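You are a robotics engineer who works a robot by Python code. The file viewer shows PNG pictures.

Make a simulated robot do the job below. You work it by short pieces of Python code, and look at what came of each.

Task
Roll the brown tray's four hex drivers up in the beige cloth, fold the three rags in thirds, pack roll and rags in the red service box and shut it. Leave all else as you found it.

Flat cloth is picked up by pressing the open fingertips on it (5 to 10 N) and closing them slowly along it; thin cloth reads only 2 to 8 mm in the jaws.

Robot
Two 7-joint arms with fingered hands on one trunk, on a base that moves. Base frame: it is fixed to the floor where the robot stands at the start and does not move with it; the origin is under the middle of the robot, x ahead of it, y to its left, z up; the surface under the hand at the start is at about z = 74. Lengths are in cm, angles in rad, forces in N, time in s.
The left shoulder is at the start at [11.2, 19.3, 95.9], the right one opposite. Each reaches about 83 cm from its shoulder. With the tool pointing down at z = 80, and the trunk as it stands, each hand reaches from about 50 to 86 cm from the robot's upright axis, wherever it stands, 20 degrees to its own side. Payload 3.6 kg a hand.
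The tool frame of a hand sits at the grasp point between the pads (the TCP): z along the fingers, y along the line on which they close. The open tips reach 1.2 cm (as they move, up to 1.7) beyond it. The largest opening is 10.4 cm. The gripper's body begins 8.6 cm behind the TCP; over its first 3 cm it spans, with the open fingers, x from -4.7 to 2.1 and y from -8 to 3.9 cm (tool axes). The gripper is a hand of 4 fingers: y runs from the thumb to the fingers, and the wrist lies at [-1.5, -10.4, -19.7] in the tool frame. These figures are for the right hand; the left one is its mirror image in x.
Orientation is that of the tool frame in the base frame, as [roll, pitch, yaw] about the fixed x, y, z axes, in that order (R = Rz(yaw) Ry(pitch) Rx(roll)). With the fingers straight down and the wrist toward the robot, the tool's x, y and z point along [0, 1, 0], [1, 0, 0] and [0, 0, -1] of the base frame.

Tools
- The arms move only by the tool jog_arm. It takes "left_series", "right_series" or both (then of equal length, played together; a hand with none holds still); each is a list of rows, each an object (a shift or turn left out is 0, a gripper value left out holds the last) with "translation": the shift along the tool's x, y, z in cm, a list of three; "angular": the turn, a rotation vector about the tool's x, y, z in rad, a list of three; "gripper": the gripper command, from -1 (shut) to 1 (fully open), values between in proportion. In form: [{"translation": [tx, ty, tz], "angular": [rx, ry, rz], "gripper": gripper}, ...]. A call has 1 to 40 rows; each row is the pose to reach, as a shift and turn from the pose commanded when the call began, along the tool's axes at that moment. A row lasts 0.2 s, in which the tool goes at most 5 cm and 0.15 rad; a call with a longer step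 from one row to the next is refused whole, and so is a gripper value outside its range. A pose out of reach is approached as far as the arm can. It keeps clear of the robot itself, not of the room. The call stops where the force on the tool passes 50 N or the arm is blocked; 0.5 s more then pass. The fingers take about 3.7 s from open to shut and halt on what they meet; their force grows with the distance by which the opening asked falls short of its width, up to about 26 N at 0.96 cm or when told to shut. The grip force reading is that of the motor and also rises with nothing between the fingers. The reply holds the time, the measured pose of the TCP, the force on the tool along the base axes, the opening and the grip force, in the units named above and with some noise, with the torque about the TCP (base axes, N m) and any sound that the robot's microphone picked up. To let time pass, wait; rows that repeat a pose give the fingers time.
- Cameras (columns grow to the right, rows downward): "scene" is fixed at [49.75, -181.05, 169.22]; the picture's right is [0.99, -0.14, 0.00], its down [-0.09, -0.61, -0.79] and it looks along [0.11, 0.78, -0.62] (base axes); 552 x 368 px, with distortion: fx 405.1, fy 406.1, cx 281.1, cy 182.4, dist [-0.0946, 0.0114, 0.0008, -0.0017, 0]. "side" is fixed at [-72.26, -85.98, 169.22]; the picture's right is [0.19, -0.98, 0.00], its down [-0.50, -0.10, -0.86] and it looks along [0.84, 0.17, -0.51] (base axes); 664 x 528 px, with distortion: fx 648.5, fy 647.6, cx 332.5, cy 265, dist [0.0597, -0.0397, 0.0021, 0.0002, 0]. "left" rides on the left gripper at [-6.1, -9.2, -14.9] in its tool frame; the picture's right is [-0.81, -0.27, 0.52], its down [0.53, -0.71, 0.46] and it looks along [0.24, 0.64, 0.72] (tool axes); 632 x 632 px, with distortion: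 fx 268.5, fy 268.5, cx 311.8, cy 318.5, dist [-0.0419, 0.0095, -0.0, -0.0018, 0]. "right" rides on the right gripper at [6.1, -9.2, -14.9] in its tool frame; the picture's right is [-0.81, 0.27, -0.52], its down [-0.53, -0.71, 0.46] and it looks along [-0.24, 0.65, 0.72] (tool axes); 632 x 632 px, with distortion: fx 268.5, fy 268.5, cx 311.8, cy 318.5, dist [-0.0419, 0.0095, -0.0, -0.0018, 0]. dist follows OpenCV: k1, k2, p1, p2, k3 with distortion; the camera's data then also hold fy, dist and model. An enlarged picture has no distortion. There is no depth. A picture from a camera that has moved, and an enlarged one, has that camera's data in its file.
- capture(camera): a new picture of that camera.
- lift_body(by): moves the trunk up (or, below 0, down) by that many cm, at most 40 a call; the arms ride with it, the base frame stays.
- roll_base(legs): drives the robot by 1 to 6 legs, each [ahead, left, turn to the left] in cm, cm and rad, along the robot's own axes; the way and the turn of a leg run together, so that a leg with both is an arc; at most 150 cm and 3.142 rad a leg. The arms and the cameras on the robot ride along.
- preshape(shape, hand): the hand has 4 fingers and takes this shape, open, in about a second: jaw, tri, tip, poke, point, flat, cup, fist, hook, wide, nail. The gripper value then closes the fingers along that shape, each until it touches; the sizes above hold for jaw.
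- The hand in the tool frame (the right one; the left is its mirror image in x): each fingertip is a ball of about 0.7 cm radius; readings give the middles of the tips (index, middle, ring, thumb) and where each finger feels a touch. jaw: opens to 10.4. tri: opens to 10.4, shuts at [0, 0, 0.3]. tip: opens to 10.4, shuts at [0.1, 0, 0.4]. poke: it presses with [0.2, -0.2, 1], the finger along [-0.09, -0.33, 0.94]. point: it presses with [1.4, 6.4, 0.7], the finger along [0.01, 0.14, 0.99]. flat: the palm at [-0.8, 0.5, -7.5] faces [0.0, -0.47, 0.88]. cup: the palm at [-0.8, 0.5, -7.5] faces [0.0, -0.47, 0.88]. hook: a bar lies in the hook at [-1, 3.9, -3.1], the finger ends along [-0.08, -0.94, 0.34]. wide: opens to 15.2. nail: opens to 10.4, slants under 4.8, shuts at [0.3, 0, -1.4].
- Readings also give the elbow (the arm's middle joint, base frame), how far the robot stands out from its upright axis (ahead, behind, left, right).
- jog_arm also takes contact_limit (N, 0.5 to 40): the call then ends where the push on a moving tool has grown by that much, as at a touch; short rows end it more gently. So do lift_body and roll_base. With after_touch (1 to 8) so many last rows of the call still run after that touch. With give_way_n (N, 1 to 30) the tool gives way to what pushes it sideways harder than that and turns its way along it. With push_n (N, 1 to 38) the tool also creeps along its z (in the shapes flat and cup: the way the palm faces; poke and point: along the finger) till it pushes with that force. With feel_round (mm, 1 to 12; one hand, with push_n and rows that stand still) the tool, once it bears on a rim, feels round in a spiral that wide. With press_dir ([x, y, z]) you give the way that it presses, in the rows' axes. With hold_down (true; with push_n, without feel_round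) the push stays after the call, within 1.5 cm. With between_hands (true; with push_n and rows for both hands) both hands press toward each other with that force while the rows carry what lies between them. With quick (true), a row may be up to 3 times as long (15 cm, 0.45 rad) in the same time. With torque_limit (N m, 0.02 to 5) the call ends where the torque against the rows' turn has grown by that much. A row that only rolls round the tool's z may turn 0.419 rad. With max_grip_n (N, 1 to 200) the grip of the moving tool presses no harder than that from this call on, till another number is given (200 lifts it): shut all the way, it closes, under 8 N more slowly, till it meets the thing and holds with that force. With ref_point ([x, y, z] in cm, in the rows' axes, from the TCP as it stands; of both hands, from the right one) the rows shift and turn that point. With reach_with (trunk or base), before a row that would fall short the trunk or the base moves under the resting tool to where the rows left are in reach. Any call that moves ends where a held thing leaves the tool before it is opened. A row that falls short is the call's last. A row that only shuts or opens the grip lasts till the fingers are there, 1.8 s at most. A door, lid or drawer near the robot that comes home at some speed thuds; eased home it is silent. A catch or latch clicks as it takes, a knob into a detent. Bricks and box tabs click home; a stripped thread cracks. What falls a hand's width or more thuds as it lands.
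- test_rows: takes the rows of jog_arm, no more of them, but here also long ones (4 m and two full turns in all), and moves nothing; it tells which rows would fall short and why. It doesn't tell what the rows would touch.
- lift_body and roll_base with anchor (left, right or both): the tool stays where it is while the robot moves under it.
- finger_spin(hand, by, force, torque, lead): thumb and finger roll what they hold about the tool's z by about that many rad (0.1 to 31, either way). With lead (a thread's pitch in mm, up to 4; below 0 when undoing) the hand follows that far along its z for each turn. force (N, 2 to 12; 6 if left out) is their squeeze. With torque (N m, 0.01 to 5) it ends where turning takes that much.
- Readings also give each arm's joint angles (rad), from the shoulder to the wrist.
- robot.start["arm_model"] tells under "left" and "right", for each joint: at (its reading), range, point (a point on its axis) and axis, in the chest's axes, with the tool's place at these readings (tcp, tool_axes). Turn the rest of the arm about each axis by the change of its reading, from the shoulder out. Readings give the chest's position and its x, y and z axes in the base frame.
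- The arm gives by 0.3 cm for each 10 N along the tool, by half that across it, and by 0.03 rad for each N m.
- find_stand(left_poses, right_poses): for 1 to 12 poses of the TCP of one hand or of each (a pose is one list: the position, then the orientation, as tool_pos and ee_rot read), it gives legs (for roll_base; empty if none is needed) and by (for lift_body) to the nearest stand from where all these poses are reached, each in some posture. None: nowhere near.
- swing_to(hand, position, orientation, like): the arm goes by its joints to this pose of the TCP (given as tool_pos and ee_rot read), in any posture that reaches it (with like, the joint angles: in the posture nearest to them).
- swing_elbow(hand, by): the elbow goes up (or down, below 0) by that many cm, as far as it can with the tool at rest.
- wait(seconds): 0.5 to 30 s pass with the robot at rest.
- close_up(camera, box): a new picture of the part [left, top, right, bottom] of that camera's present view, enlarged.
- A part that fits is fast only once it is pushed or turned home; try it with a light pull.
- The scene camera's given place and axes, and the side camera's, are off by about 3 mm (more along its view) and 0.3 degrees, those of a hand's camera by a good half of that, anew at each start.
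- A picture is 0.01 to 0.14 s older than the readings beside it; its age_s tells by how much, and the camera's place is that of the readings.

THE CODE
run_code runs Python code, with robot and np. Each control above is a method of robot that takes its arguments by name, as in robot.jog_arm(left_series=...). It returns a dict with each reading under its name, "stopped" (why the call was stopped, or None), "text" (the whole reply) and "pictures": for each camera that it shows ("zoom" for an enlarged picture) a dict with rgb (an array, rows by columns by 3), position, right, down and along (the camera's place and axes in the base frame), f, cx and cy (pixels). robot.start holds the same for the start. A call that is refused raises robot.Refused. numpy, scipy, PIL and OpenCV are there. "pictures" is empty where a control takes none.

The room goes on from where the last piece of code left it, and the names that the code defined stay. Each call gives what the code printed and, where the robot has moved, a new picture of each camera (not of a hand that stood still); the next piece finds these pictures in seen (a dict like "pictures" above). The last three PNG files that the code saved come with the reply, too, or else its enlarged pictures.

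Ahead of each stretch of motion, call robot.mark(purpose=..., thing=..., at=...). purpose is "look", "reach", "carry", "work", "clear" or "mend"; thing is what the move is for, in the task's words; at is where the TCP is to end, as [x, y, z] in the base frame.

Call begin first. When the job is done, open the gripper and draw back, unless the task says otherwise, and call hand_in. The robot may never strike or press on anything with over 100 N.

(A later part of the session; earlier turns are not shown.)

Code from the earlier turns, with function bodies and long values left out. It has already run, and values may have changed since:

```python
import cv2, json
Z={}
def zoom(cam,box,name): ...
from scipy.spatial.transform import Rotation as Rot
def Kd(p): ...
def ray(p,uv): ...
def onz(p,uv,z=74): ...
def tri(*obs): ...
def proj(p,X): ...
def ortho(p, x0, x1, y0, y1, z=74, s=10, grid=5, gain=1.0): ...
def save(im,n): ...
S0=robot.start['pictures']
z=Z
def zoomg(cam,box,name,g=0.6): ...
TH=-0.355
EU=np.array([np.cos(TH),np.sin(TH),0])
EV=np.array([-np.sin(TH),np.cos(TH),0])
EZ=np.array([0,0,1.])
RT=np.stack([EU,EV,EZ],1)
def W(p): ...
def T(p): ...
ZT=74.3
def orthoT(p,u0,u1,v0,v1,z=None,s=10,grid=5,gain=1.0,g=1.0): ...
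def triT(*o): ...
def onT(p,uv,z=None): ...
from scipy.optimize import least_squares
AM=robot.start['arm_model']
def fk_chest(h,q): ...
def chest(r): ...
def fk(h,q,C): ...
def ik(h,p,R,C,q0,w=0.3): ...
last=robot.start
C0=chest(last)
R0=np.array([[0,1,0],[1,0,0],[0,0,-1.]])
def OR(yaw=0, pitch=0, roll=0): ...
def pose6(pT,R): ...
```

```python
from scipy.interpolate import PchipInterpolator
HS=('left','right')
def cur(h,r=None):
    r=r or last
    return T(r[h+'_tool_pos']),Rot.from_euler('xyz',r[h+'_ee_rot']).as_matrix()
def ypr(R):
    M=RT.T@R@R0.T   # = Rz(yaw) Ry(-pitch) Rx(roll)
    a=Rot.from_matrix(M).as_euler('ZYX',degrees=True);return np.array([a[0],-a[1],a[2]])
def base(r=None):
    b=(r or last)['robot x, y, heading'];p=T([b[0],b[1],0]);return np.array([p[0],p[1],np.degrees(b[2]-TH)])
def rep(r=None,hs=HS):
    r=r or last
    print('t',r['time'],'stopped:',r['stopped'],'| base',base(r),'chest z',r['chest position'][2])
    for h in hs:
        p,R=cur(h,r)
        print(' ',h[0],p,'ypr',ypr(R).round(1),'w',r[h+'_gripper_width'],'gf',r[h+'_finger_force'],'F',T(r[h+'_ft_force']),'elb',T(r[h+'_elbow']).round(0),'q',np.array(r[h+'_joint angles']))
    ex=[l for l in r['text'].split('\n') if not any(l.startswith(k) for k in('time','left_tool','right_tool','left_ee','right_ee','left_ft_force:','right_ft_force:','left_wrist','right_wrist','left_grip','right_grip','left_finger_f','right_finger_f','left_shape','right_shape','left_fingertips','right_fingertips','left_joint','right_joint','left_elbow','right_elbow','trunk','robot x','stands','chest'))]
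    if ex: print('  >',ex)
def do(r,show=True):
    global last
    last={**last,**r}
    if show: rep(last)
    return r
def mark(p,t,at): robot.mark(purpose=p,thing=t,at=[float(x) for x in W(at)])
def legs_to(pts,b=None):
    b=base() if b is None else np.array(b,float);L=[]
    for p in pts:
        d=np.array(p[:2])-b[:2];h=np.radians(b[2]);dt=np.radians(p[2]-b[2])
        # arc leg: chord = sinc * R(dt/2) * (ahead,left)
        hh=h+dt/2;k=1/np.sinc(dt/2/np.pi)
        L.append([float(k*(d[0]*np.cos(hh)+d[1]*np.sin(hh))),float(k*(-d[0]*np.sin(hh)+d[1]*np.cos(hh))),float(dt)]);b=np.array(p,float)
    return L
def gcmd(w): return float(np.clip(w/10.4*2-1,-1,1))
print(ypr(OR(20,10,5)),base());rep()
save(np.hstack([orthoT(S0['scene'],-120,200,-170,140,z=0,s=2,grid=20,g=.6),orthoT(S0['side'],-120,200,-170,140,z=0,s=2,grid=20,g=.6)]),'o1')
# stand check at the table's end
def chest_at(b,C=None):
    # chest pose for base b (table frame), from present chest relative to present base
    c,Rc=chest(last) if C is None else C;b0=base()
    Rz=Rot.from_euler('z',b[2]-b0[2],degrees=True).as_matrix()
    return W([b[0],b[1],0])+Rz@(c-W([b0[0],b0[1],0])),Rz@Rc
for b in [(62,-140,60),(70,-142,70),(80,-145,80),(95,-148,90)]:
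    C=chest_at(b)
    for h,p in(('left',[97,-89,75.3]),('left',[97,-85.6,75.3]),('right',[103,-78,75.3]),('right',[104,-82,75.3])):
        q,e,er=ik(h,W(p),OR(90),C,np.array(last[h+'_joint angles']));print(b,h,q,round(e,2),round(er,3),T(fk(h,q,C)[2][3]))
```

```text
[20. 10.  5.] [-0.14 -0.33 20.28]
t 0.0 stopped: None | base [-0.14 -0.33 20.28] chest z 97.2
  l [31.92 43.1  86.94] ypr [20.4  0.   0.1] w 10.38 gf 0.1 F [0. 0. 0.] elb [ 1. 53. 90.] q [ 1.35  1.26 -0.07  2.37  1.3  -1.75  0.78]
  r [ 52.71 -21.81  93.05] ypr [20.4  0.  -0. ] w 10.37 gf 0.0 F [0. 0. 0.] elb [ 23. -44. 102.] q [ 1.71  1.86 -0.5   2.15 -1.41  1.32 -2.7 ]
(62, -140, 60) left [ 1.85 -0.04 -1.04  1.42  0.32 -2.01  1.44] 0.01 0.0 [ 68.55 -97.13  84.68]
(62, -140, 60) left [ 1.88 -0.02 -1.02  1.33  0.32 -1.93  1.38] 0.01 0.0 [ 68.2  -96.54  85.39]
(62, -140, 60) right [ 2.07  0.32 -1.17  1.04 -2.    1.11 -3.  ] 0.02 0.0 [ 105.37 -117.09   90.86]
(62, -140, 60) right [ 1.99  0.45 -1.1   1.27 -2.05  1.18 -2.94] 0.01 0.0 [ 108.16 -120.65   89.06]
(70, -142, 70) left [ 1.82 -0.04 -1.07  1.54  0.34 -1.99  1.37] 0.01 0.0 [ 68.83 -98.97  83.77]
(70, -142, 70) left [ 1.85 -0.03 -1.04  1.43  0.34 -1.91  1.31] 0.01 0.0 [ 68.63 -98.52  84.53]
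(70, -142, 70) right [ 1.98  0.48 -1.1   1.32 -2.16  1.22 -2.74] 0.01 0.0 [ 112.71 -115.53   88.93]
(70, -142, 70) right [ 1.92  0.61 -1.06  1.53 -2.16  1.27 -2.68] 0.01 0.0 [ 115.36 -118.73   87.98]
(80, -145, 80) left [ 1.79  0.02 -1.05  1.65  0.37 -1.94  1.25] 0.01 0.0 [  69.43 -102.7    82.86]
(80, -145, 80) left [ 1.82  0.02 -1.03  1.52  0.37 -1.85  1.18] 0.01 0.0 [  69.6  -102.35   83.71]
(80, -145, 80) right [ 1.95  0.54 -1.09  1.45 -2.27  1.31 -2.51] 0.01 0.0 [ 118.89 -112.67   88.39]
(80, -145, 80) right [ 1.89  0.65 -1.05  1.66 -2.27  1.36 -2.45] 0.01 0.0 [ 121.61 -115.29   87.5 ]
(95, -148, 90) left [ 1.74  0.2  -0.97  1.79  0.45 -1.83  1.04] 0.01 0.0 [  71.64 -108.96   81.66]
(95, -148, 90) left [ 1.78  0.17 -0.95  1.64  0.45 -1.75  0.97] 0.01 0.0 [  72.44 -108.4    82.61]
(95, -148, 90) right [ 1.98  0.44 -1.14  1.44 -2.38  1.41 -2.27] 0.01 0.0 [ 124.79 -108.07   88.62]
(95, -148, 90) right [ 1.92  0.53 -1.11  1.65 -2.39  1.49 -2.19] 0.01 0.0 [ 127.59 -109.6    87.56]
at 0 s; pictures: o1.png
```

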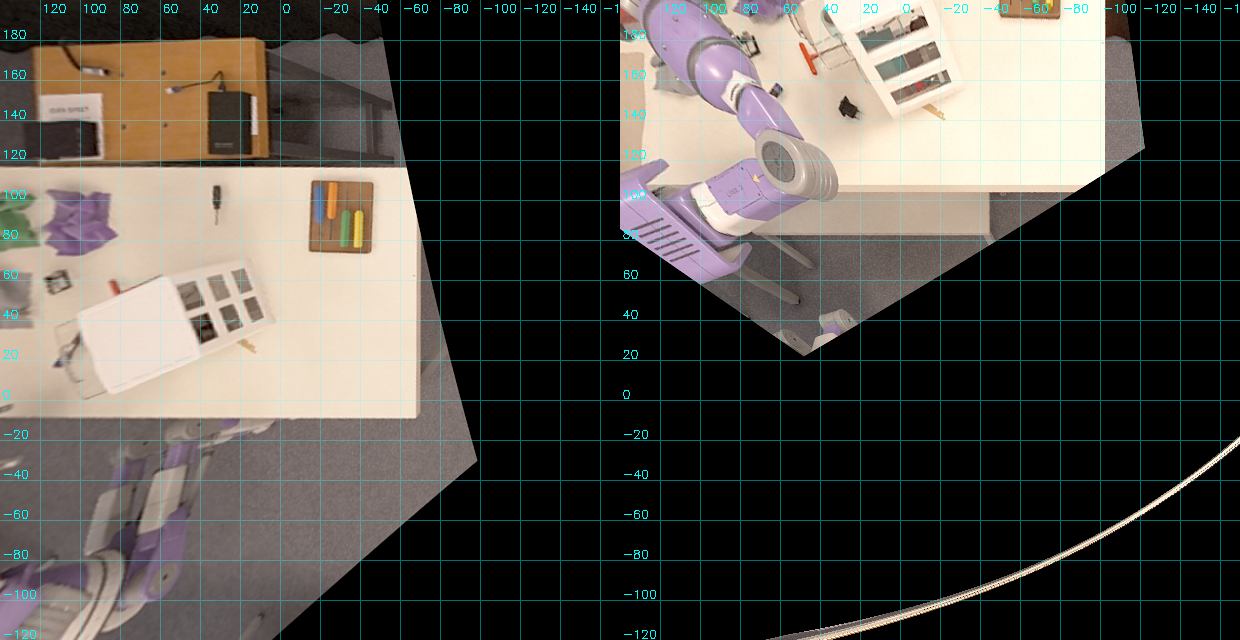

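```python
mark('reach','hex drivers',[55,-122,103])
do(robot.lift_body(by=10))
print(last['chest position'],last['chest axes'],last['stands out'])
do(robot.roll_base(legs=legs_to([(2,-100,20.3)])))
```

```text
t 1.8 stopped: None | base [-0.14 -0.33 20.28] chest z 107.14
  l [31.94 43.12 96.84] ypr [20.4 -0.2  0.1] w 10.38 gf 0.1 F [-0.35  0.08 -0.1 ] elb [  1.  52. 100.] q [ 1.39  1.23 -0.23  2.29  1.26 -1.73  0.76]
  r [ 52.72 -21.81 102.96] ypr [20.4 -0.2  0. ] w 10.37 gf 0.1 F [-0.31 -0.33  0.2 ] elb [ 22. -44. 114.] q [ 1.33  1.87 -0.3   2.09 -1.41  1.24 -2.7 ]
[7.22, -0.01, 107.14] [[0.821, 0.0, -0.5709], [0.0, 1.0, 0.0], [0.5709, 0.0, 0.821]] [53.0, 29.0, 56.0, 56.0]
t 10.3 stopped: None | base [  2.39 -98.12  20.97] chest z 107.13
  l [ 33.71 -54.47  96.92] ypr [21.3 -0.1  0. ] w 10.38 gf 0.1 F [ 0.09  0.03 -0.4 ] elb [  2. -46. 100.] q [ 1.39  1.23 -0.23  2.29  1.26 -1.73  0.76]
  r [  55.44 -119.09  103.07] ypr [21.2 -0.1 -0. ] w 10.37 gf 0.1 F [0.19 0.07 0.  ] elb [  25. -142.  114.] q [ 1.33  1.87 -0.3   2.09 -1.4   1.24 -2.71]
at 10 s; pictures: scene, right, left, side
```

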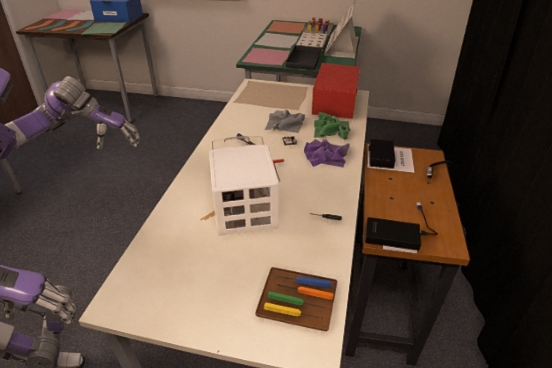

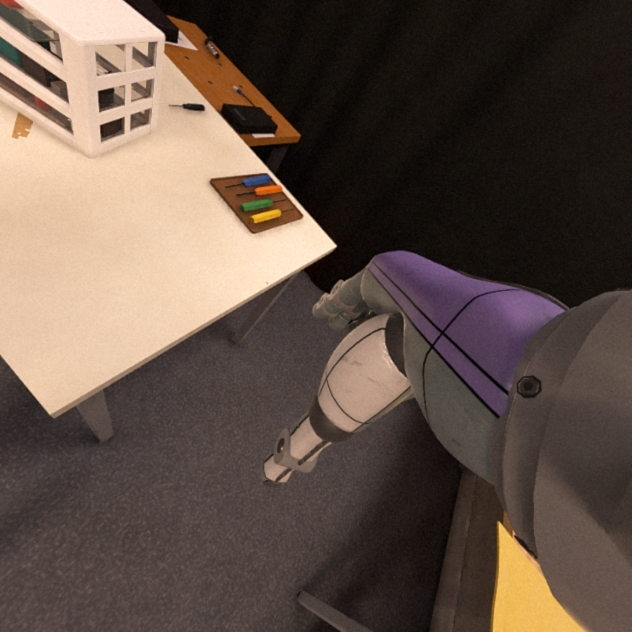

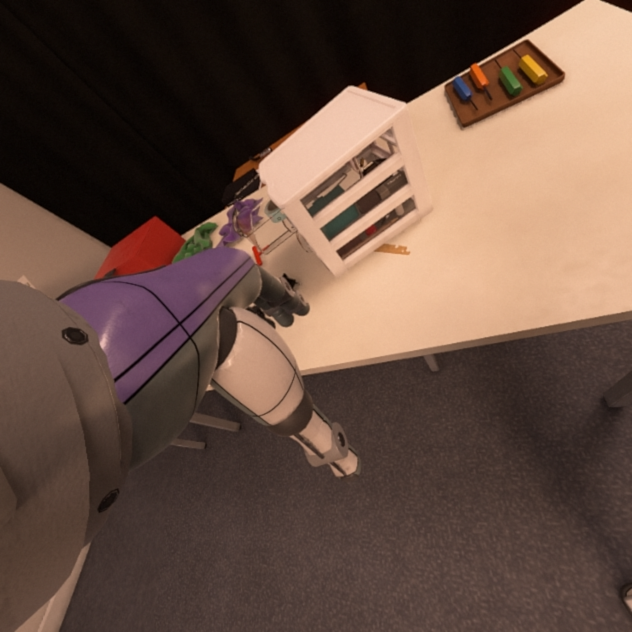

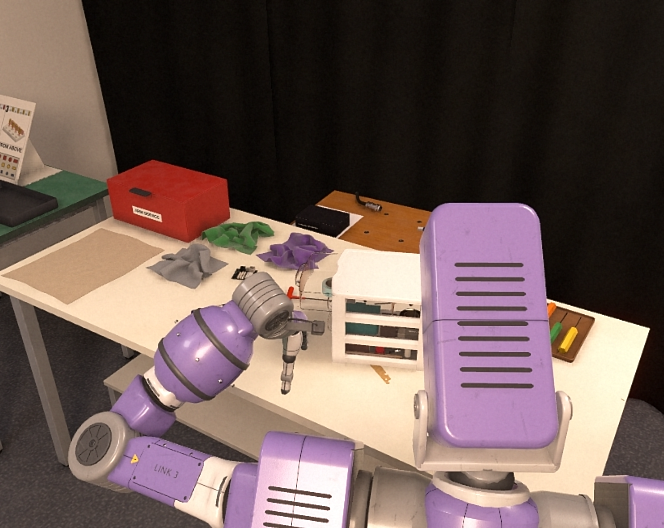

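```python
S1=dict(seen)
p=S1['right']
print('other leg foot',onT(p,(299,597),0),'own leg feet',onT(p,(105,439),0),onT(p,(237,342),0))
for zz in(70,75,80): print(zz,[onT(p,a,zz) for a in[(463,470),(431,630),(498,522),(493,630)]])
print('own corners',onT(p,(52,412)),onT(p,(336,246)))
print('foot',onT(S1['left'],(628,595),3),onT(S1['scene'],(82,360),3))
zoomg('right',[270,400,632,632],'z13')
zoomg('side',[135,205,345,305],'z14',1)
save(np.hstack([orthoT(p,-40,200,-260,-60,z=0,s=3,grid=20,g=.6),orthoT(p,-40,200,-260,-60,z=75,s=3,grid=20,g=.6)]),'o1')
```

```text
other leg foot [  59.26 -190.36    0.  ] own leg feet [  47.81 -101.12    0.  ] [ 108.54 -100.64    0.  ]
70 [array([  95.68, -172.96,   70.  ]), array([  61.91, -173.  ,   70.  ]), array([  92.88, -188.32,   70.  ]), array([  71.25, -189.29,   70.  ])]
75 [array([  90.38, -167.09,   75.  ]), array([  60.13, -167.12,   75.  ]), array([  87.87, -180.85,   75.  ]), array([  68.49, -181.72,   75.  ])]
80 [array([  85.08, -161.22,   80.  ]), array([  58.34, -161.25,   80.  ]), array([  82.87, -173.38,   80.  ]), array([  65.74, -174.14,   80.  ])]
own corners [  43.77 -104.48   74.3 ] [ 112.72 -104.71   74.3 ]
foot [  5.44 -83.63   3.  ] [  6.3  -86.79   3.  ]
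at 10 s; pictures: z13.png, z14.png, o1.png
```

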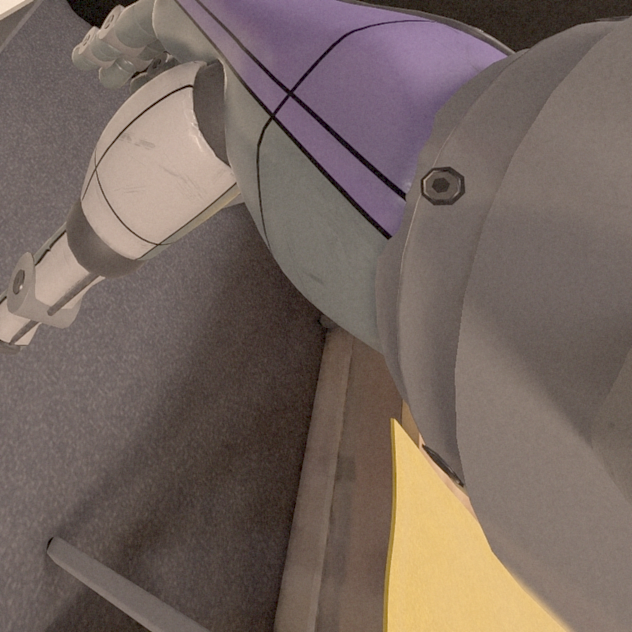

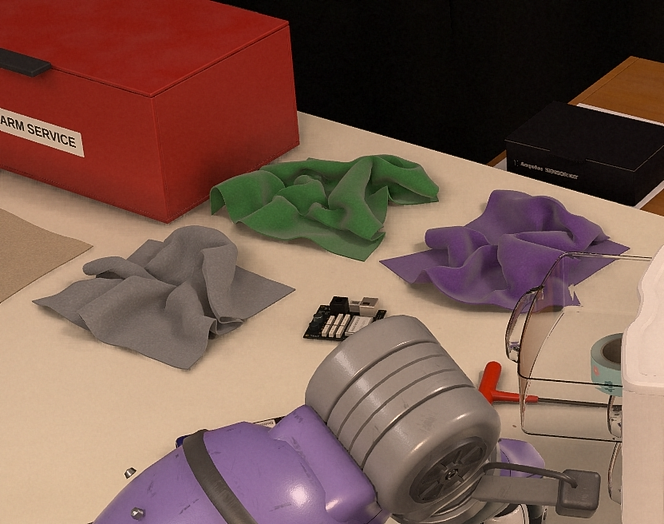

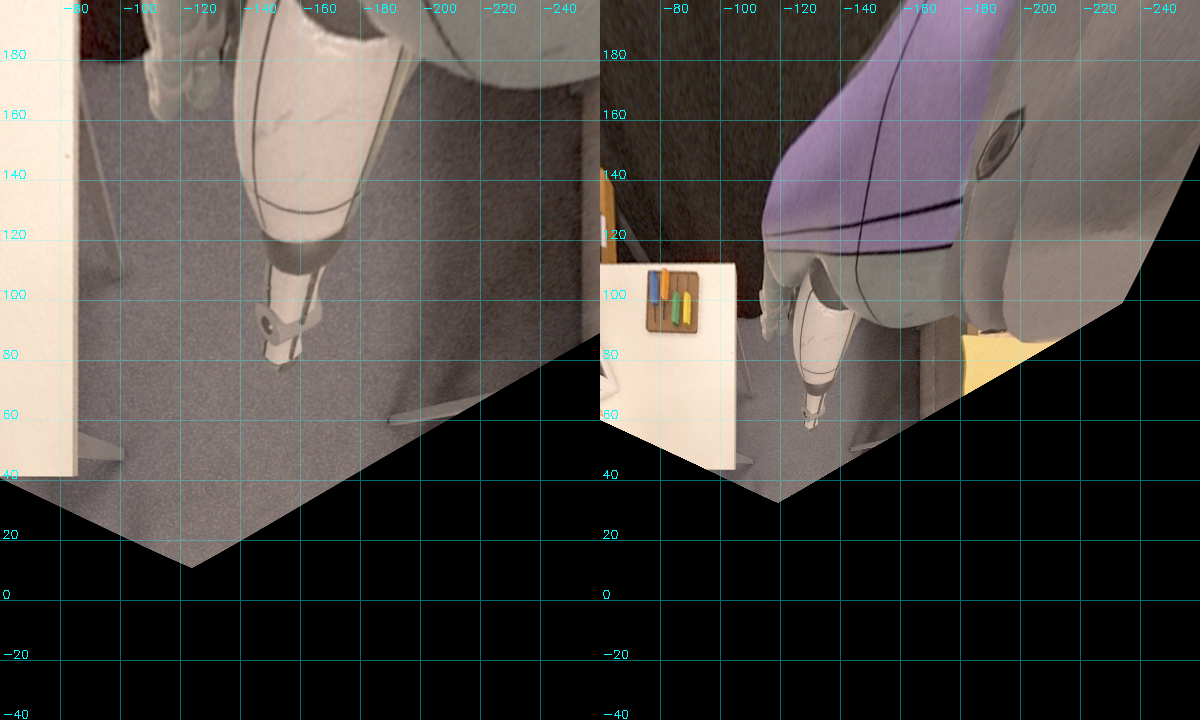

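```python
for b in [(70,-138,70),(80,-139,80),(90,-140,85),(98,-142,90)]:
    C=chest_at(b)
    for h,p in(('left',[97,-89,75.3]),('left',[97,-89,86]),('right',[103,-78,75.3]),('right',[104,-82,86])):
        q,e,er=ik(h,W(p),OR(90),C,np.array(last[h+'_joint angles']));print(b,h,q,round(e,2),round(er,3),T(fk(h,q,C)[2][3]))
print(legs_to([(16,-134,45),(50,-140,65),(84,-139,80)]))
```

```text
(70, -138, 70) left [ 1.56 -0.04 -1.17  1.48  0.21 -1.83  1.44] 0.01 0.0 [  67.24 -100.04   88.75]
(70, -138, 70) left [ 1.79 -0.05 -1.13  1.55  0.42 -2.01  1.45] 0.01 0.0 [ 68.59 -97.03  95.32]
(70, -138, 70) right [ 1.63  0.49 -1.    1.34 -2.33  1.1  -2.78] 0.01 0.0 [ 111.33 -116.45   92.39]
(70, -138, 70) right [ 1.75  0.63 -0.94  1.6  -2.2   1.34 -2.71] 0.01 0.0 [ 115.01 -118.21   96.58]
(80, -139, 80) left [ 1.5   0.05 -1.18  1.68  0.21 -1.83  1.34] 0.01 0.0 [  67.83 -102.54   87.08]
(80, -139, 80) left [ 1.75  0.03 -1.13  1.75  0.46 -2.01  1.38] 0.01 0.0 [ 69.05 -98.77  93.96]
(80, -139, 80) right [ 1.55  0.57 -0.97  1.57 -2.48  1.23 -2.49] 0.01 0.0 [ 119.   -113.17   91.01]
(80, -139, 80) right [ 1.69  0.7  -0.92  1.82 -2.31  1.47 -2.43] 0.01 0.0 [ 122.41 -113.68   95.67]
(90, -140, 85) left [ 1.43  0.23 -1.11  1.89  0.24 -1.79  1.22] 0.01 0.0 [  68.8  -105.73   85.76]
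(90, -140, 85) left [ 1.67  0.2  -1.04  1.95  0.47 -2.    1.25] 0.01 0.0 [  70.09 -101.51   92.  ]
(90, -140, 85) right [ 1.56  0.47 -1.03  1.6  -2.59  1.34 -2.3 ] 0.01 0.0 [ 123.9  -109.43   90.43]
(90, -140, 85) right [ 1.72  0.58 -0.99  1.86 -2.41  1.59 -2.23] 0.01 0.0 [ 127.04 -108.77   95.36]
(98, -142, 90) left [ 1.4   0.34 -1.03  1.92  0.3  -1.69  1.08] 0.01 0.0 [  70.45 -110.65   85.8 ]
(98, -142, 90) left [ 1.64  0.32 -0.97  1.99  0.53 -1.9   1.11] 0.0 0.0 [  71.09 -106.31   91.74]
(98, -142, 90) right [ 1.6   0.38 -1.07  1.51 -2.65  1.38 -2.2 ] 0.01 0.0 [ 126.21 -107.13   90.85]
(98, -142, 90) right [ 1.76  0.47 -1.04  1.78 -2.47  1.64 -2.13] 0.01 0.0 [ 129.09 -105.93   95.74]
[[-8.182496791247122, -37.78400037227495, 0.41939816339744834], [14.661006583943019, -31.452065878420125, 0.3490658503988659], [11.209699246852297, -32.21759837346673, 0.2617993877991494]]
at 10 s; pictures: none, as the robot has not moved
```

```python
mark('reach','hex drivers',[97,-89,97])
do(robot.roll_base(legs=legs_to([(16,-134,45),(50,-140,65)])))
b=base()
if last['stopped'] is None and abs(b[1]+140)<5:
    do(robot.roll_base(legs=legs_to([(88,-141,83)])))
```

```text
t 17.3 stopped: None | base [  49.96 -141.99   64.57] chest z 107.13
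  l [ 43.01 -88.43  96.93] ypr [64.5 -0.1  0. ] w 10.38 gf 0.1 F [ 0.22 -0.02  0.1 ] elb [  14. -104.  100.] q [ 1.39  1.23 -0.23  2.29  1.26 -1.73  0.76]
  r [ 103.15 -120.52  103.08] ypr [64.5 -0.1  0. ] w 10.37 gf 0.1 F [ 0.13 -0.06  0.1 ] elb [  97. -158.  114.] q [ 1.33  1.87 -0.3   2.09 -1.4   1.25 -2.71]
t 21.4 stopped: None | base [  87.96 -140.08   83.88] chest z 107.13
  l [ 63.84 -92.36  96.94] ypr [83.7 -0.1  0.1] w 10.38 gf 0.0 F [-0.29  0.21 -0.1 ] elb [  42. -116.  100.] q [ 1.39  1.23 -0.23  2.29  1.26 -1.73  0.76]
  r [ 131.18 -102.95  103.05] ypr [83.7 -0.1  0. ] w 10.37 gf 0.0 F [0.09 0.03 0.1 ] elb [ 138. -140.  114.] q [ 1.33  1.87 -0.3   2.09 -1.4   1.25 -2.71]
at 21 s; pictures: scene, right, left, side
```

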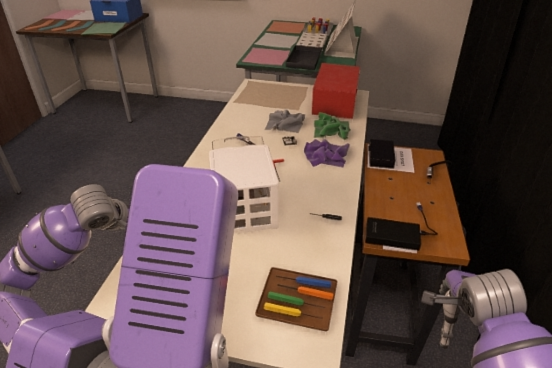

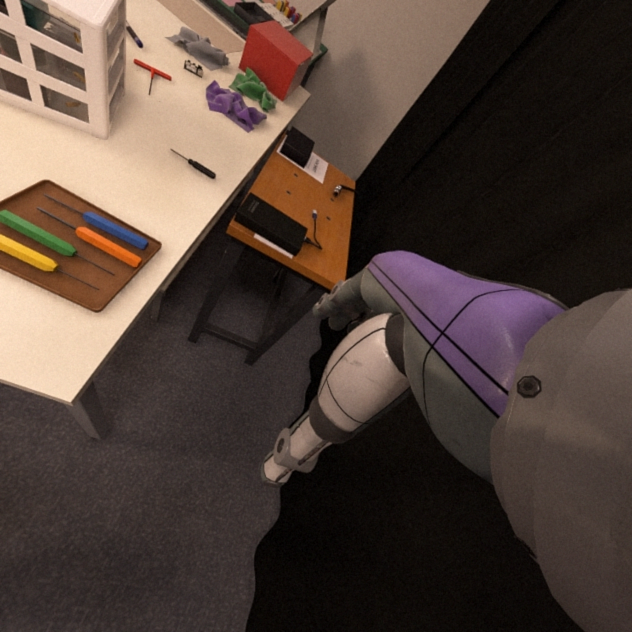

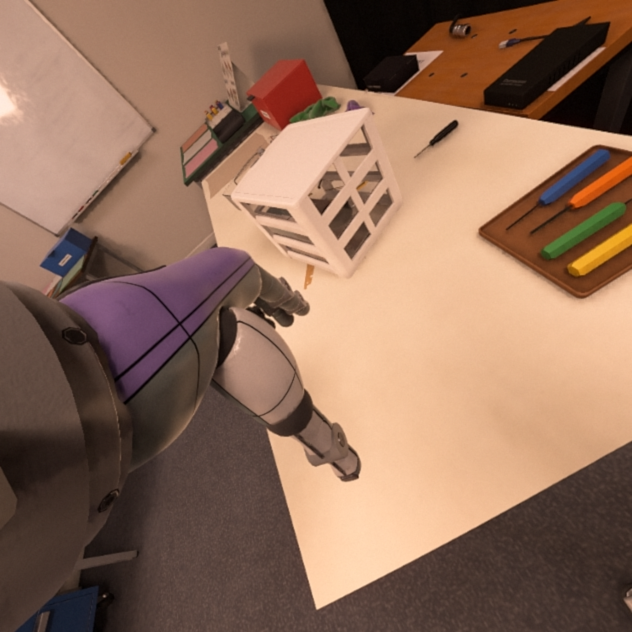

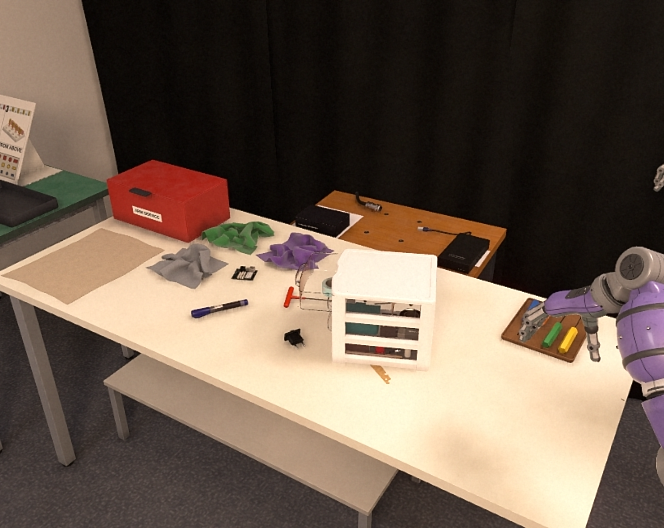

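```python
zoom('right',[0,165,170,335],'a1');zoom('left',[470,140,632,302],'a2')
save(np.hstack([orthoT(Z['a1'],86,114,-98,-72,z=75.3,s=24,grid=2),orthoT(Z['a2'],86,114,-98,-72,z=75.3,s=24,grid=2)]),'o1')
def tipsW(h,r=None):
    r=r or last;p,R=cur(h,r);return W(p)+np.array(r[h+'_fingertips'])@R.T
def drawtips(p,h):
    im=p['rgb'].copy()
    for X in tipsW(h):
        uv=proj(p,X)[0];d=(X-p['position'])@p['along']
        if abs(uv).max()<3000: cv2.circle(im,tuple(int(round(a)) for a in uv),int(round(.7*p['f']/d)),(0,255,0),1)
    return im
a=drawtips(zoom('left',[240,260,380,500],'t1'),'left');b=drawtips(zoom('right',[250,260,390,500],'t2'),'right')
save(np.hstack([a,b]),'o2')
zoom('side',[505,275,615,365],'a3')
```

```text
at 21 s; pictures: t2.png, o2.png, a3.png
```

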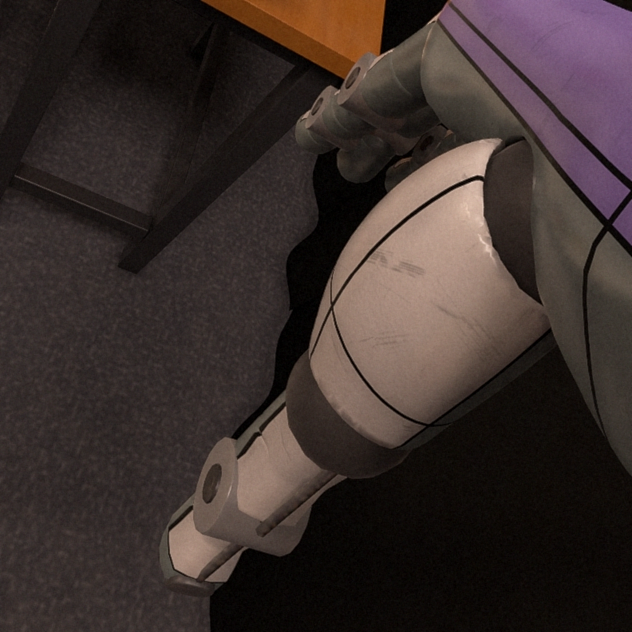

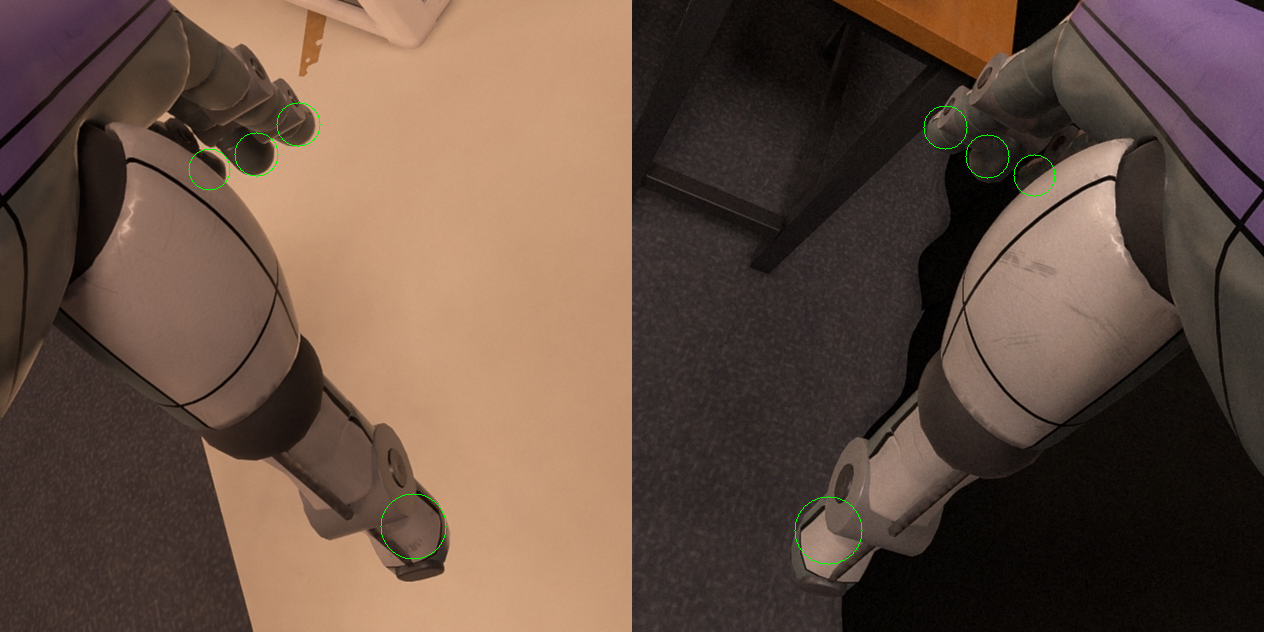

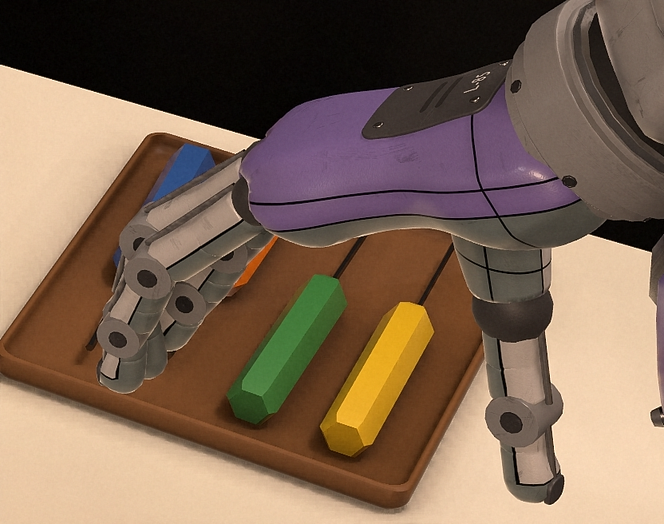

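View /workdir/runs/start0/o1.png

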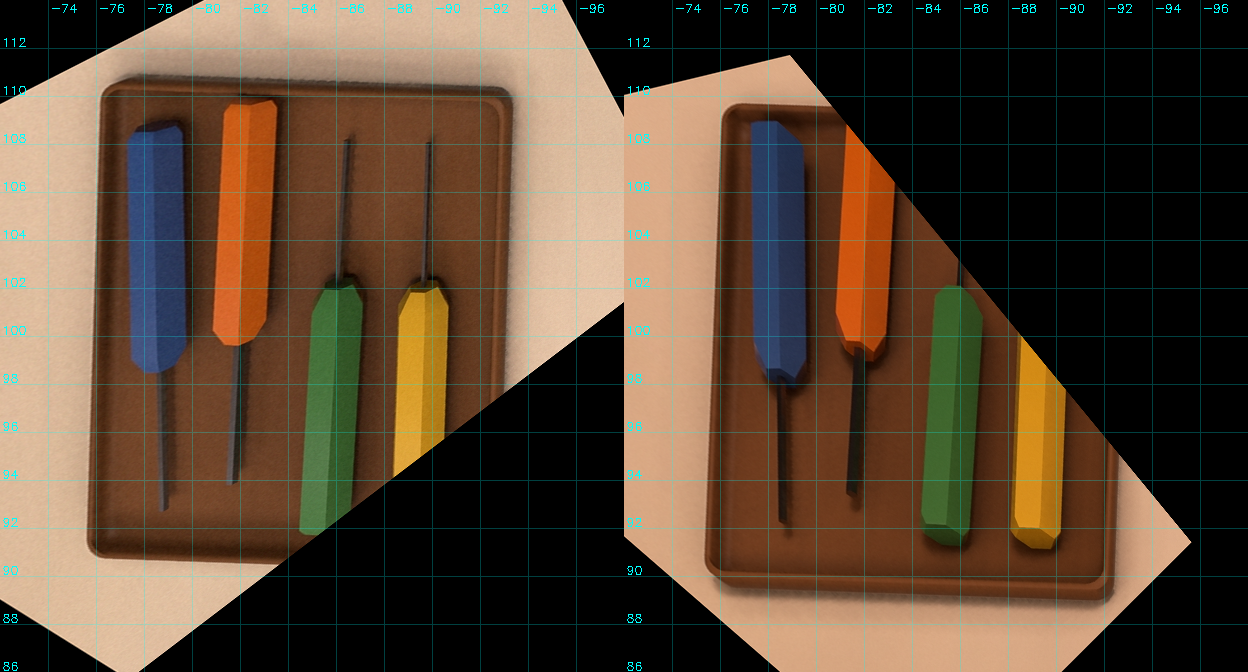

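```python
CMD={}
GR={'left':10.4,'right':10.4}
def plan(wps,sp=3.0,rs=0.11,ns=None,start=None,hold=0):
    """wps: {hand:[(pT or None,R or None,width or None),...]} -> {hand:[(p,R,w)]} per row"""
    P={};n=None
    for h,l in wps.items():
        p,R=(start or {}).get(h) or cur(h);w=GR[h];L=[(p,R,w)]
        for a in l:
            a=list(a)+[None]*(3-len(a))
            p=p if a[0] is None else np.array(a[0],float);R=R if a[1] is None else a[1];w=w if a[2] is None else a[2];L.append((p,R,w))
        P[h]=L
        d=np.array([max(np.linalg.norm(b[0]-a[0])/sp,Rot.from_matrix(a[1].T@b[1]).magnitude()/rs,.5) for a,b in zip(L,L[1:])])
        n=d if n is None else np.maximum(n,d)
    if ns is not None: n=np.array(ns,float)
    t=np.r_[0,np.cumsum(n)]
    N=int(np.ceil(t[-1]-1e-6))+(2 if (ns is None and t[-1]>2.5) else 0)
    if ns is None and N>4:
        vel=np.ones(N);vel[0]=vel[-1]=.35;vel[1]=vel[-2]=.75;s=np.cumsum(vel)/vel.sum()*t[-1]
    else: s=np.arange(1,N+1)/N*t[-1]
    out={}
    for h,L in P.items():
        ps=np.array([a[0] for a in L]);ws=np.array([a[2] for a in L])
        pp=PchipInterpolator(t,ps)(s) if len(L)>2 else ps[0]+np.outer(s/t[-1],ps[1]-ps[0])
        rows=[]
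        for k,x in enumerate(s):
            i=min(np.searchsorted(t,x-1e-9)-1,len(L)-2);i=max(i,0);f=(x-t[i])/(t[i+1]-t[i])
            R=L[i][1]@Rot.from_rotvec(f*Rot.from_matrix(L[i][1].T@L[i+1][1]).as_rotvec()).as_matrix()
            rows.append((pp[k],R,ws[i]+f*(ws[i+1]-ws[i])))
        out[h]=rows+[rows[-1]]*hold
    return out
def torows(h,rows,st=None):
    p0,Rr=st or cur(h);o=[];wl=GR[h]
    for p,R,w in rows:
        d={'translation':[float(x) for x in Rr.T@W(p-p0)],'angular':[float(x) for x in Rot.from_matrix(Rr.T@R).as_rotvec()]}
        if abs(w-wl)>1e-6: d['gripper']=gcmd(w);wl=w
        o.append(d)
    return o
def test(pl,start=None):
    r=robot.test_rows(**{h+'_series':torows(h,rows,(start or {}).get(h)) for h,rows in pl.items()});print('TEST',r['text']);return r
def play(pl,start=None,show=True,**kw):
    N=len(next(iter(pl.values())));assert N<=40,N
    r=robot.jog_arm(**{h+'_series':torows(h,rows,(start or {}).get(h)) for h,rows in pl.items()},**kw)
    do(r,False)
    for h,rows in pl.items():
        GR[h]=rows[-1][2];CMD[h]=(rows[-1][0],rows[-1][1])
    if show: rep(last,tuple(pl))
    return r
def go(wps,sp=3.0,rs=0.11,ns=None,hold=0,start=None,show=True,**kw):
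    return play(plan(wps,sp,rs,ns,start,hold),start,show,**kw)
pl=plan({'left':[([92,-89.5,86],OR(87.7),3.2),([97.3,-89.45,80],OR(87.7),2.6)],'right':[([125,-96,92],OR(87),4),([124,-93,89],OR(87),2.6)]})
print(len(pl['left']));test(pl)
```

```text
15
TEST every row is in reach
left fingertips at the last pose, as now bent (base frame): [[62.9, -112.6, 79.7], [61.4, -111.8, 79.6], [60.0, -111.1, 80.0], [57.9, -123.1, 79.8]]
right fingertips at the last pose, as now bent (base frame): [[85.7, -124.7, 88.7], [87.3, -125.3, 88.6], [88.8, -126.0, 89.0], [81.6, -135.7, 88.8]]
at 21 s; pictures: scene, side
```

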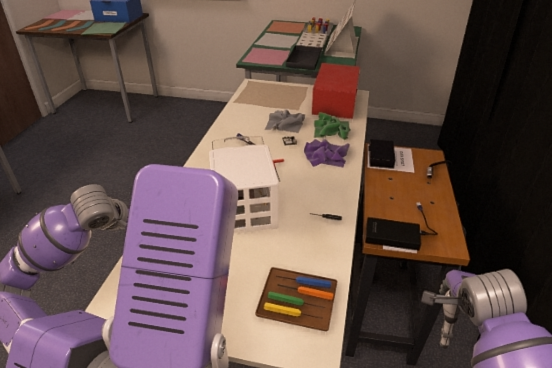

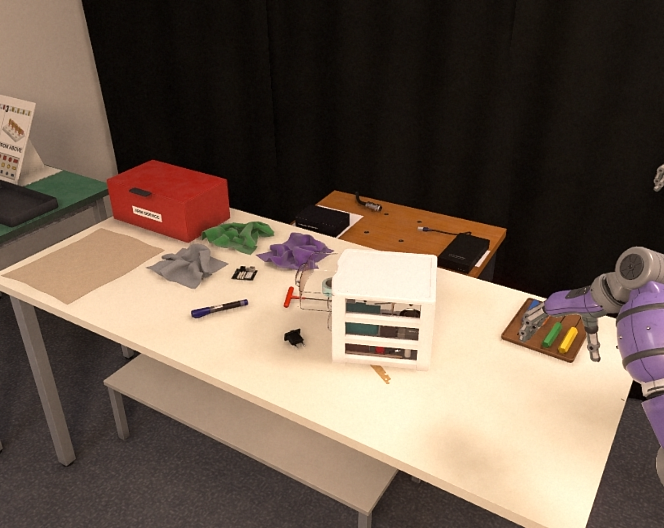

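```python
mark('reach','yellow hex driver',[97.3,-89.45,75.2])
play(pl)
print(last['left_fingertips'],last['right_fingertips'])
def zat(cam,pT,size,name,tips=None,g=1):
    p=robot.capture(camera=cam)['pictures'][cam]
    uv=proj(p,W(pT))[0];d=(W(pT)-p['position'])@p['along'];r=max(size/2*p['f']/d,28)
    H,Wd=p['rgb'].shape[:2];rx=r*Wd/H
    x0=np.clip(uv[0]-rx,0,max(Wd-2*rx,0));y0=np.clip(uv[1]-r,0,max(H-2*r,0))
    q=robot.close_up(camera=cam,box=[int(x0),int(y0),int(min(x0+2*rx,Wd)),int(min(y0+2*r,H))])['pictures']['zoom'];Z[name]=q
    im=q['rgb']
    if tips:
        for h in ([tips] if isinstance(tips,str) else tips): im=drawtips({**q,'rgb':im},h)
    q['im']=(255*(im/255.)**g).astype(np.uint8)
    return q
a=zat('left',[98,-88,76],22,'a1','left');b=zat('right',[102,-86,76],24,'a2','left')
save(np.hstack([a['im'],b['im']]),'o2')
save(np.hstack([orthoT(a,86,114,-98,-72,z=75.1,s=24,grid=2),orthoT(b,86,114,-98,-72,z=75.1,s=24,grid=2)]),'o1')
```

```text
t 24.8 stopped: None | base [  87.97 -140.09   83.88] chest z 107.08
  l [ 97.36 -89.48  79.99] ypr [87.4 -0.2  0. ] w 2.66 gf 0.1 F [-0.41 -0.05  0.1 ] elb [  67. -100.   96.] q [ 1.83  0.3  -1.4   1.91  0.62 -1.73  1.51]
  r [123.99 -93.03  88.98] ypr [87.2 -0.2  0.1] w 2.72 gf 0.0 F [ 0.13 -0.06  0.1 ] elb [ 137. -127.   97.] q [ 1.25  1.18 -0.37  2.11 -2.06  1.46 -2.55]
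  > ["left joints allow a turn about the tool's z of: [4.014, -1.745]", "right joints allow a turn about the tool's z of: [5.585, -0.349]"]
[[-0.66, 1.7, 0.32], [1.11, 1.89, 0.26], [2.73, 1.96, -0.01], [0.05, -1.68, 0.27]] [[0.56, 1.64, 0.35], [-1.15, 1.89, 0.24], [-2.72, 2.06, -0.08], [-0.01, -1.73, 0.12]]
at 25 s; pictures: scene, right, left, side, o2.png, o1.png
```

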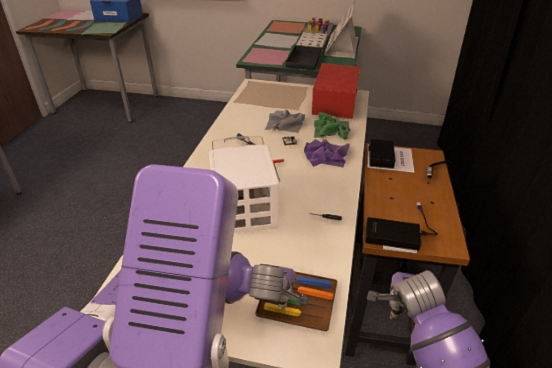

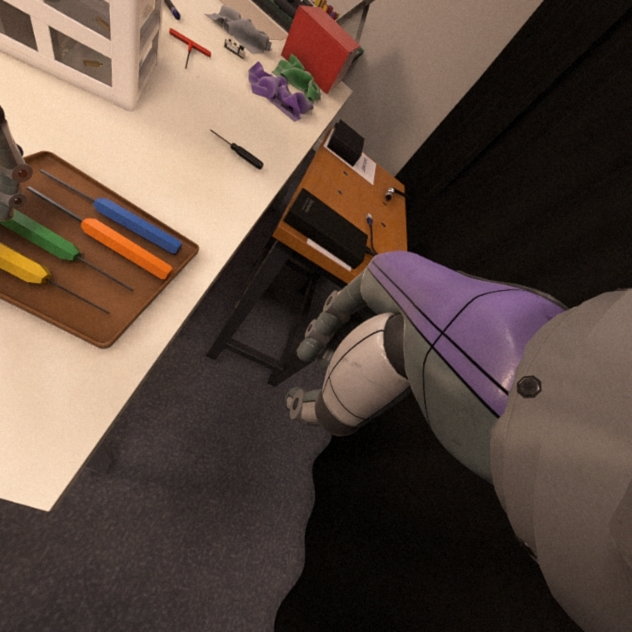

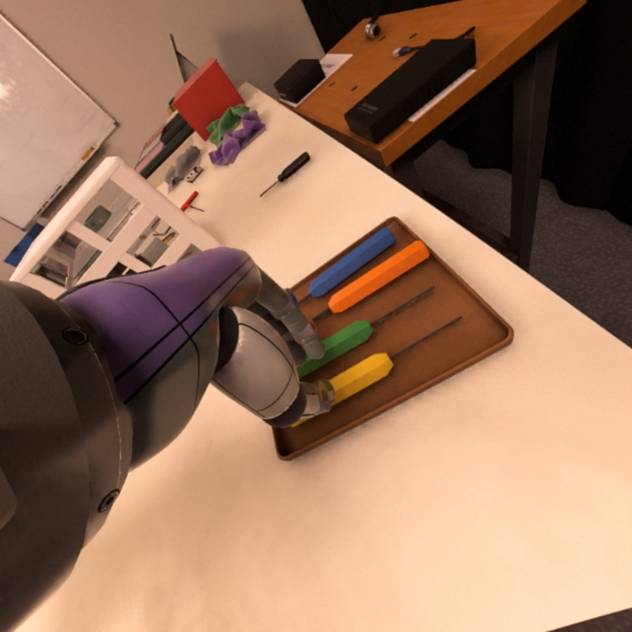

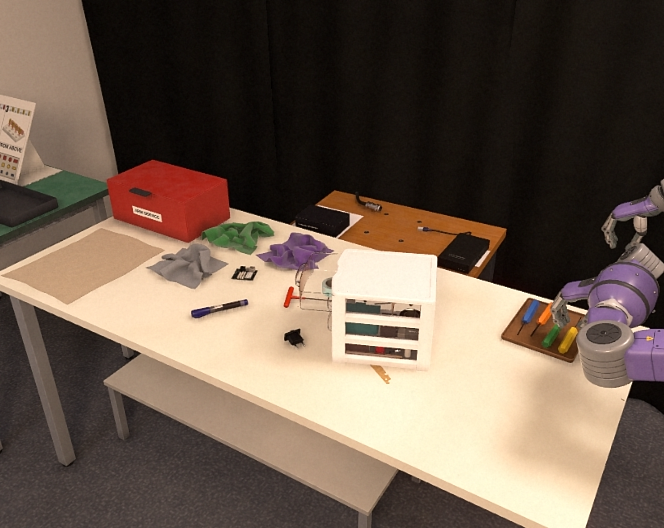

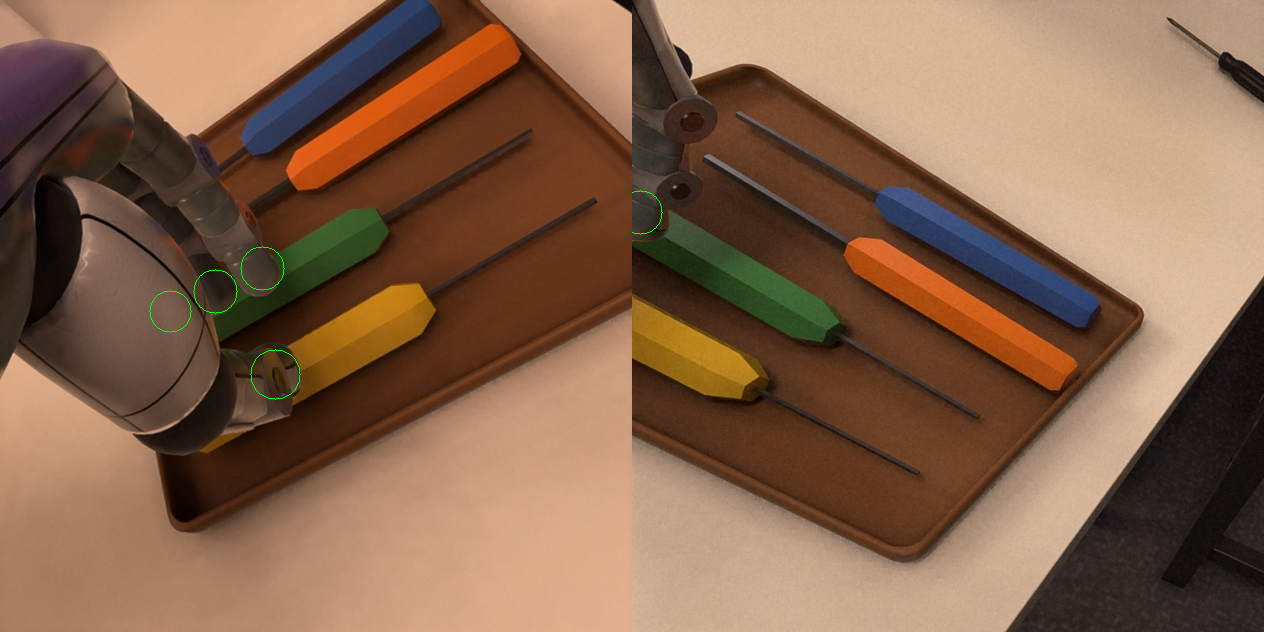

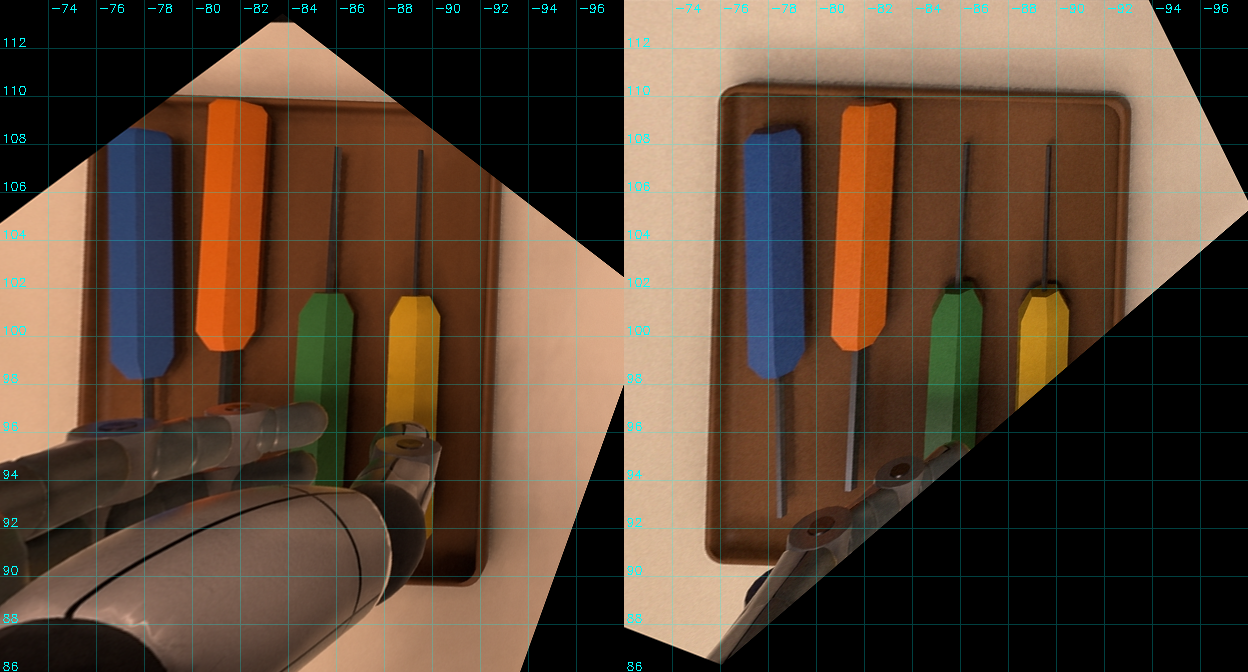

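```python
a,b=Z['a1'],Z['a2']
print(triT((a,(595,201)),(b,(286,472))),triT((a,(531,132)),(b,(345,416))))
print(triT((a,(432,297)),(b,(124,391))),triT((a,(385,218)),(b,(206,335))),triT((a,(291,184)),(b,(213,243))))
for zz in (75.0,75.2,75.4): print(zz,onT(a,(595,201),zz),onT(a,(432,297),zz),onT(b,(286,472),zz),onT(b,(124,391),zz))
r=robot.capture(camera='left');print(r.keys())
```

```text
(array([107.78, -89.48,  74.78]), array([0.05, 0.05])) (array([107.88, -86.04,  74.83]), array([0.08, 0.08]))
(array([101.76, -89.35,  74.73]), array([0.07, 0.07])) (array([101.9 , -85.63,  74.76]), array([0.1, 0.1])) (array([ 99.38, -81.82,  75.25]), array([0.06, 0.06]))
75.0 [107.73 -89.53  75.  ] [101.77 -89.4   75.  ] [107.87 -89.63  75.  ] [101.93 -89.54  75.  ]
75.2 [107.68 -89.63  75.2 ] [101.78 -89.5   75.2 ] [107.93 -89.71  75.2 ] [102.04 -89.63  75.2 ]
75.4 [107.64 -89.72  75.4 ] [101.8  -89.59  75.4 ] [108.   -89.79  75.4 ] [102.15 -89.71  75.4 ]
dict_keys(['stopped', 'text', 'taken', 'pictures'])
at 25 s; pictures: none, as the robot has not moved
```

```python
R=OR(88.0)
go({'left':[([97.3,-89.33,77.2],R,3.0),([97.3,-89.33,74.8],R,3.0)]},ns=[3,6],contact_limit=3)
print(last['left_fingertips']);print(last['text'])
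a=zat('left',[98,-88,76],14,'a1','left');b=zat('right',[98,-88,76],14,'a2','left')
save(np.hstack([a['im'],b['im']]),'o2')
```

```text
t 27.2 stopped: stopped in row 7 (left hand): the force on the tool changed by as much as was asked; the commanded pose now lies on the row's line, as far along as the tool got | base [  87.97 -140.09   83.88] chest z 107.08
  l [ 97.27 -89.29  76.31] ypr [88.5  0.4  0.1] w 2.86 gf 0.2 F [ 0.1  -0.28  0.6 ] elb [  67. -101.   94.] q [ 1.76  0.3  -1.45  1.87  0.53 -1.68  1.53]
  > ['left_touch: [-, [1.04, 3.78, 0.28], -, -]', "left joints allow a turn about the tool's z of: [3.84, -1.745]", "stopped in row 7 (left hand): the force on the tool changed by as much as was asked; the commanded pose now lies on the row's line, as far along as the tool got"]
[[-0.69, 2.18, 0.34], [1.12, 2.16, 0.4], [2.71, 2.16, 0.05], [-0.01, -2.25, 0.34]]
time: 27.2
left_tool_pos: [60.17, -117.53, 76.31]
left_ee_rot: [3.135, -0.002, 2.76]
left_ft_force: [0.0, -0.3, 0.6]
left_wrist_torque: [0.06, 0.0, 0.02]
left_gripper_width: 2.86
left_finger_force: 0.2
left_shape: jaw
left_fingertips: [[-0.69, 2.18, 0.34], [1.12, 2.16, 0.4], [2.71, 2.16, 0.05], [-0.01, -2.25, 0.34]]
left_touch: [-, [1.04, 3.78, 0.28], -, -]
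left_joint angles: [1.763, 0.297, -1.447, 1.871, 0.532, -1.684, 1.534]
left_elbow: [27.6, -117.5, 93.9]
right_tool_pos: [83.91, -130.35, 89.01]
right_ee_rot: [-3.138, -0.002, 2.737]
right_ft_force: [0.0, -0.2, 0.2]
right_wrist_torque: [0.02, 0.02, 0.02]
right_gripper_width: 2.63
right_finger_force: 0.1
right_shape: jaw
right_fingertips: [[0.63, 1.97, 0.34], [-1.14, 1.94, 0.38], [-2.72, 2.06, -0.08], [0.03, -1.97, 0.29]]
right_joint angles: [1.25, 1.182, -0.367, 2.115, -2.061, 1.461, -2.552]
right_elbow: [84.8, -166.8, 97.3]
left joints allow a turn about the tool's z of: [3.84, -1.745]
trunk travel left (down, up): [-28.8, 24.8]
robot x, y, heading: [33.79, -161.93, 1.109]
stands out: [58.0, 29.0, 31.0, 55.0]
chest position: [37.02, -155.66, 107.08]
chest axes: [[0.3686, 0.7334, -0.5711], [-0.8935, 0.4491, 0.0], [0.2565, 0.5103, 0.8208]]
stopped in row 7 (left hand): the force on the tool changed by as much as was asked; the commanded pose now lies on the row's line, as far along as the tool got
at 27 s; pictures: scene, left, side, o2.png
```

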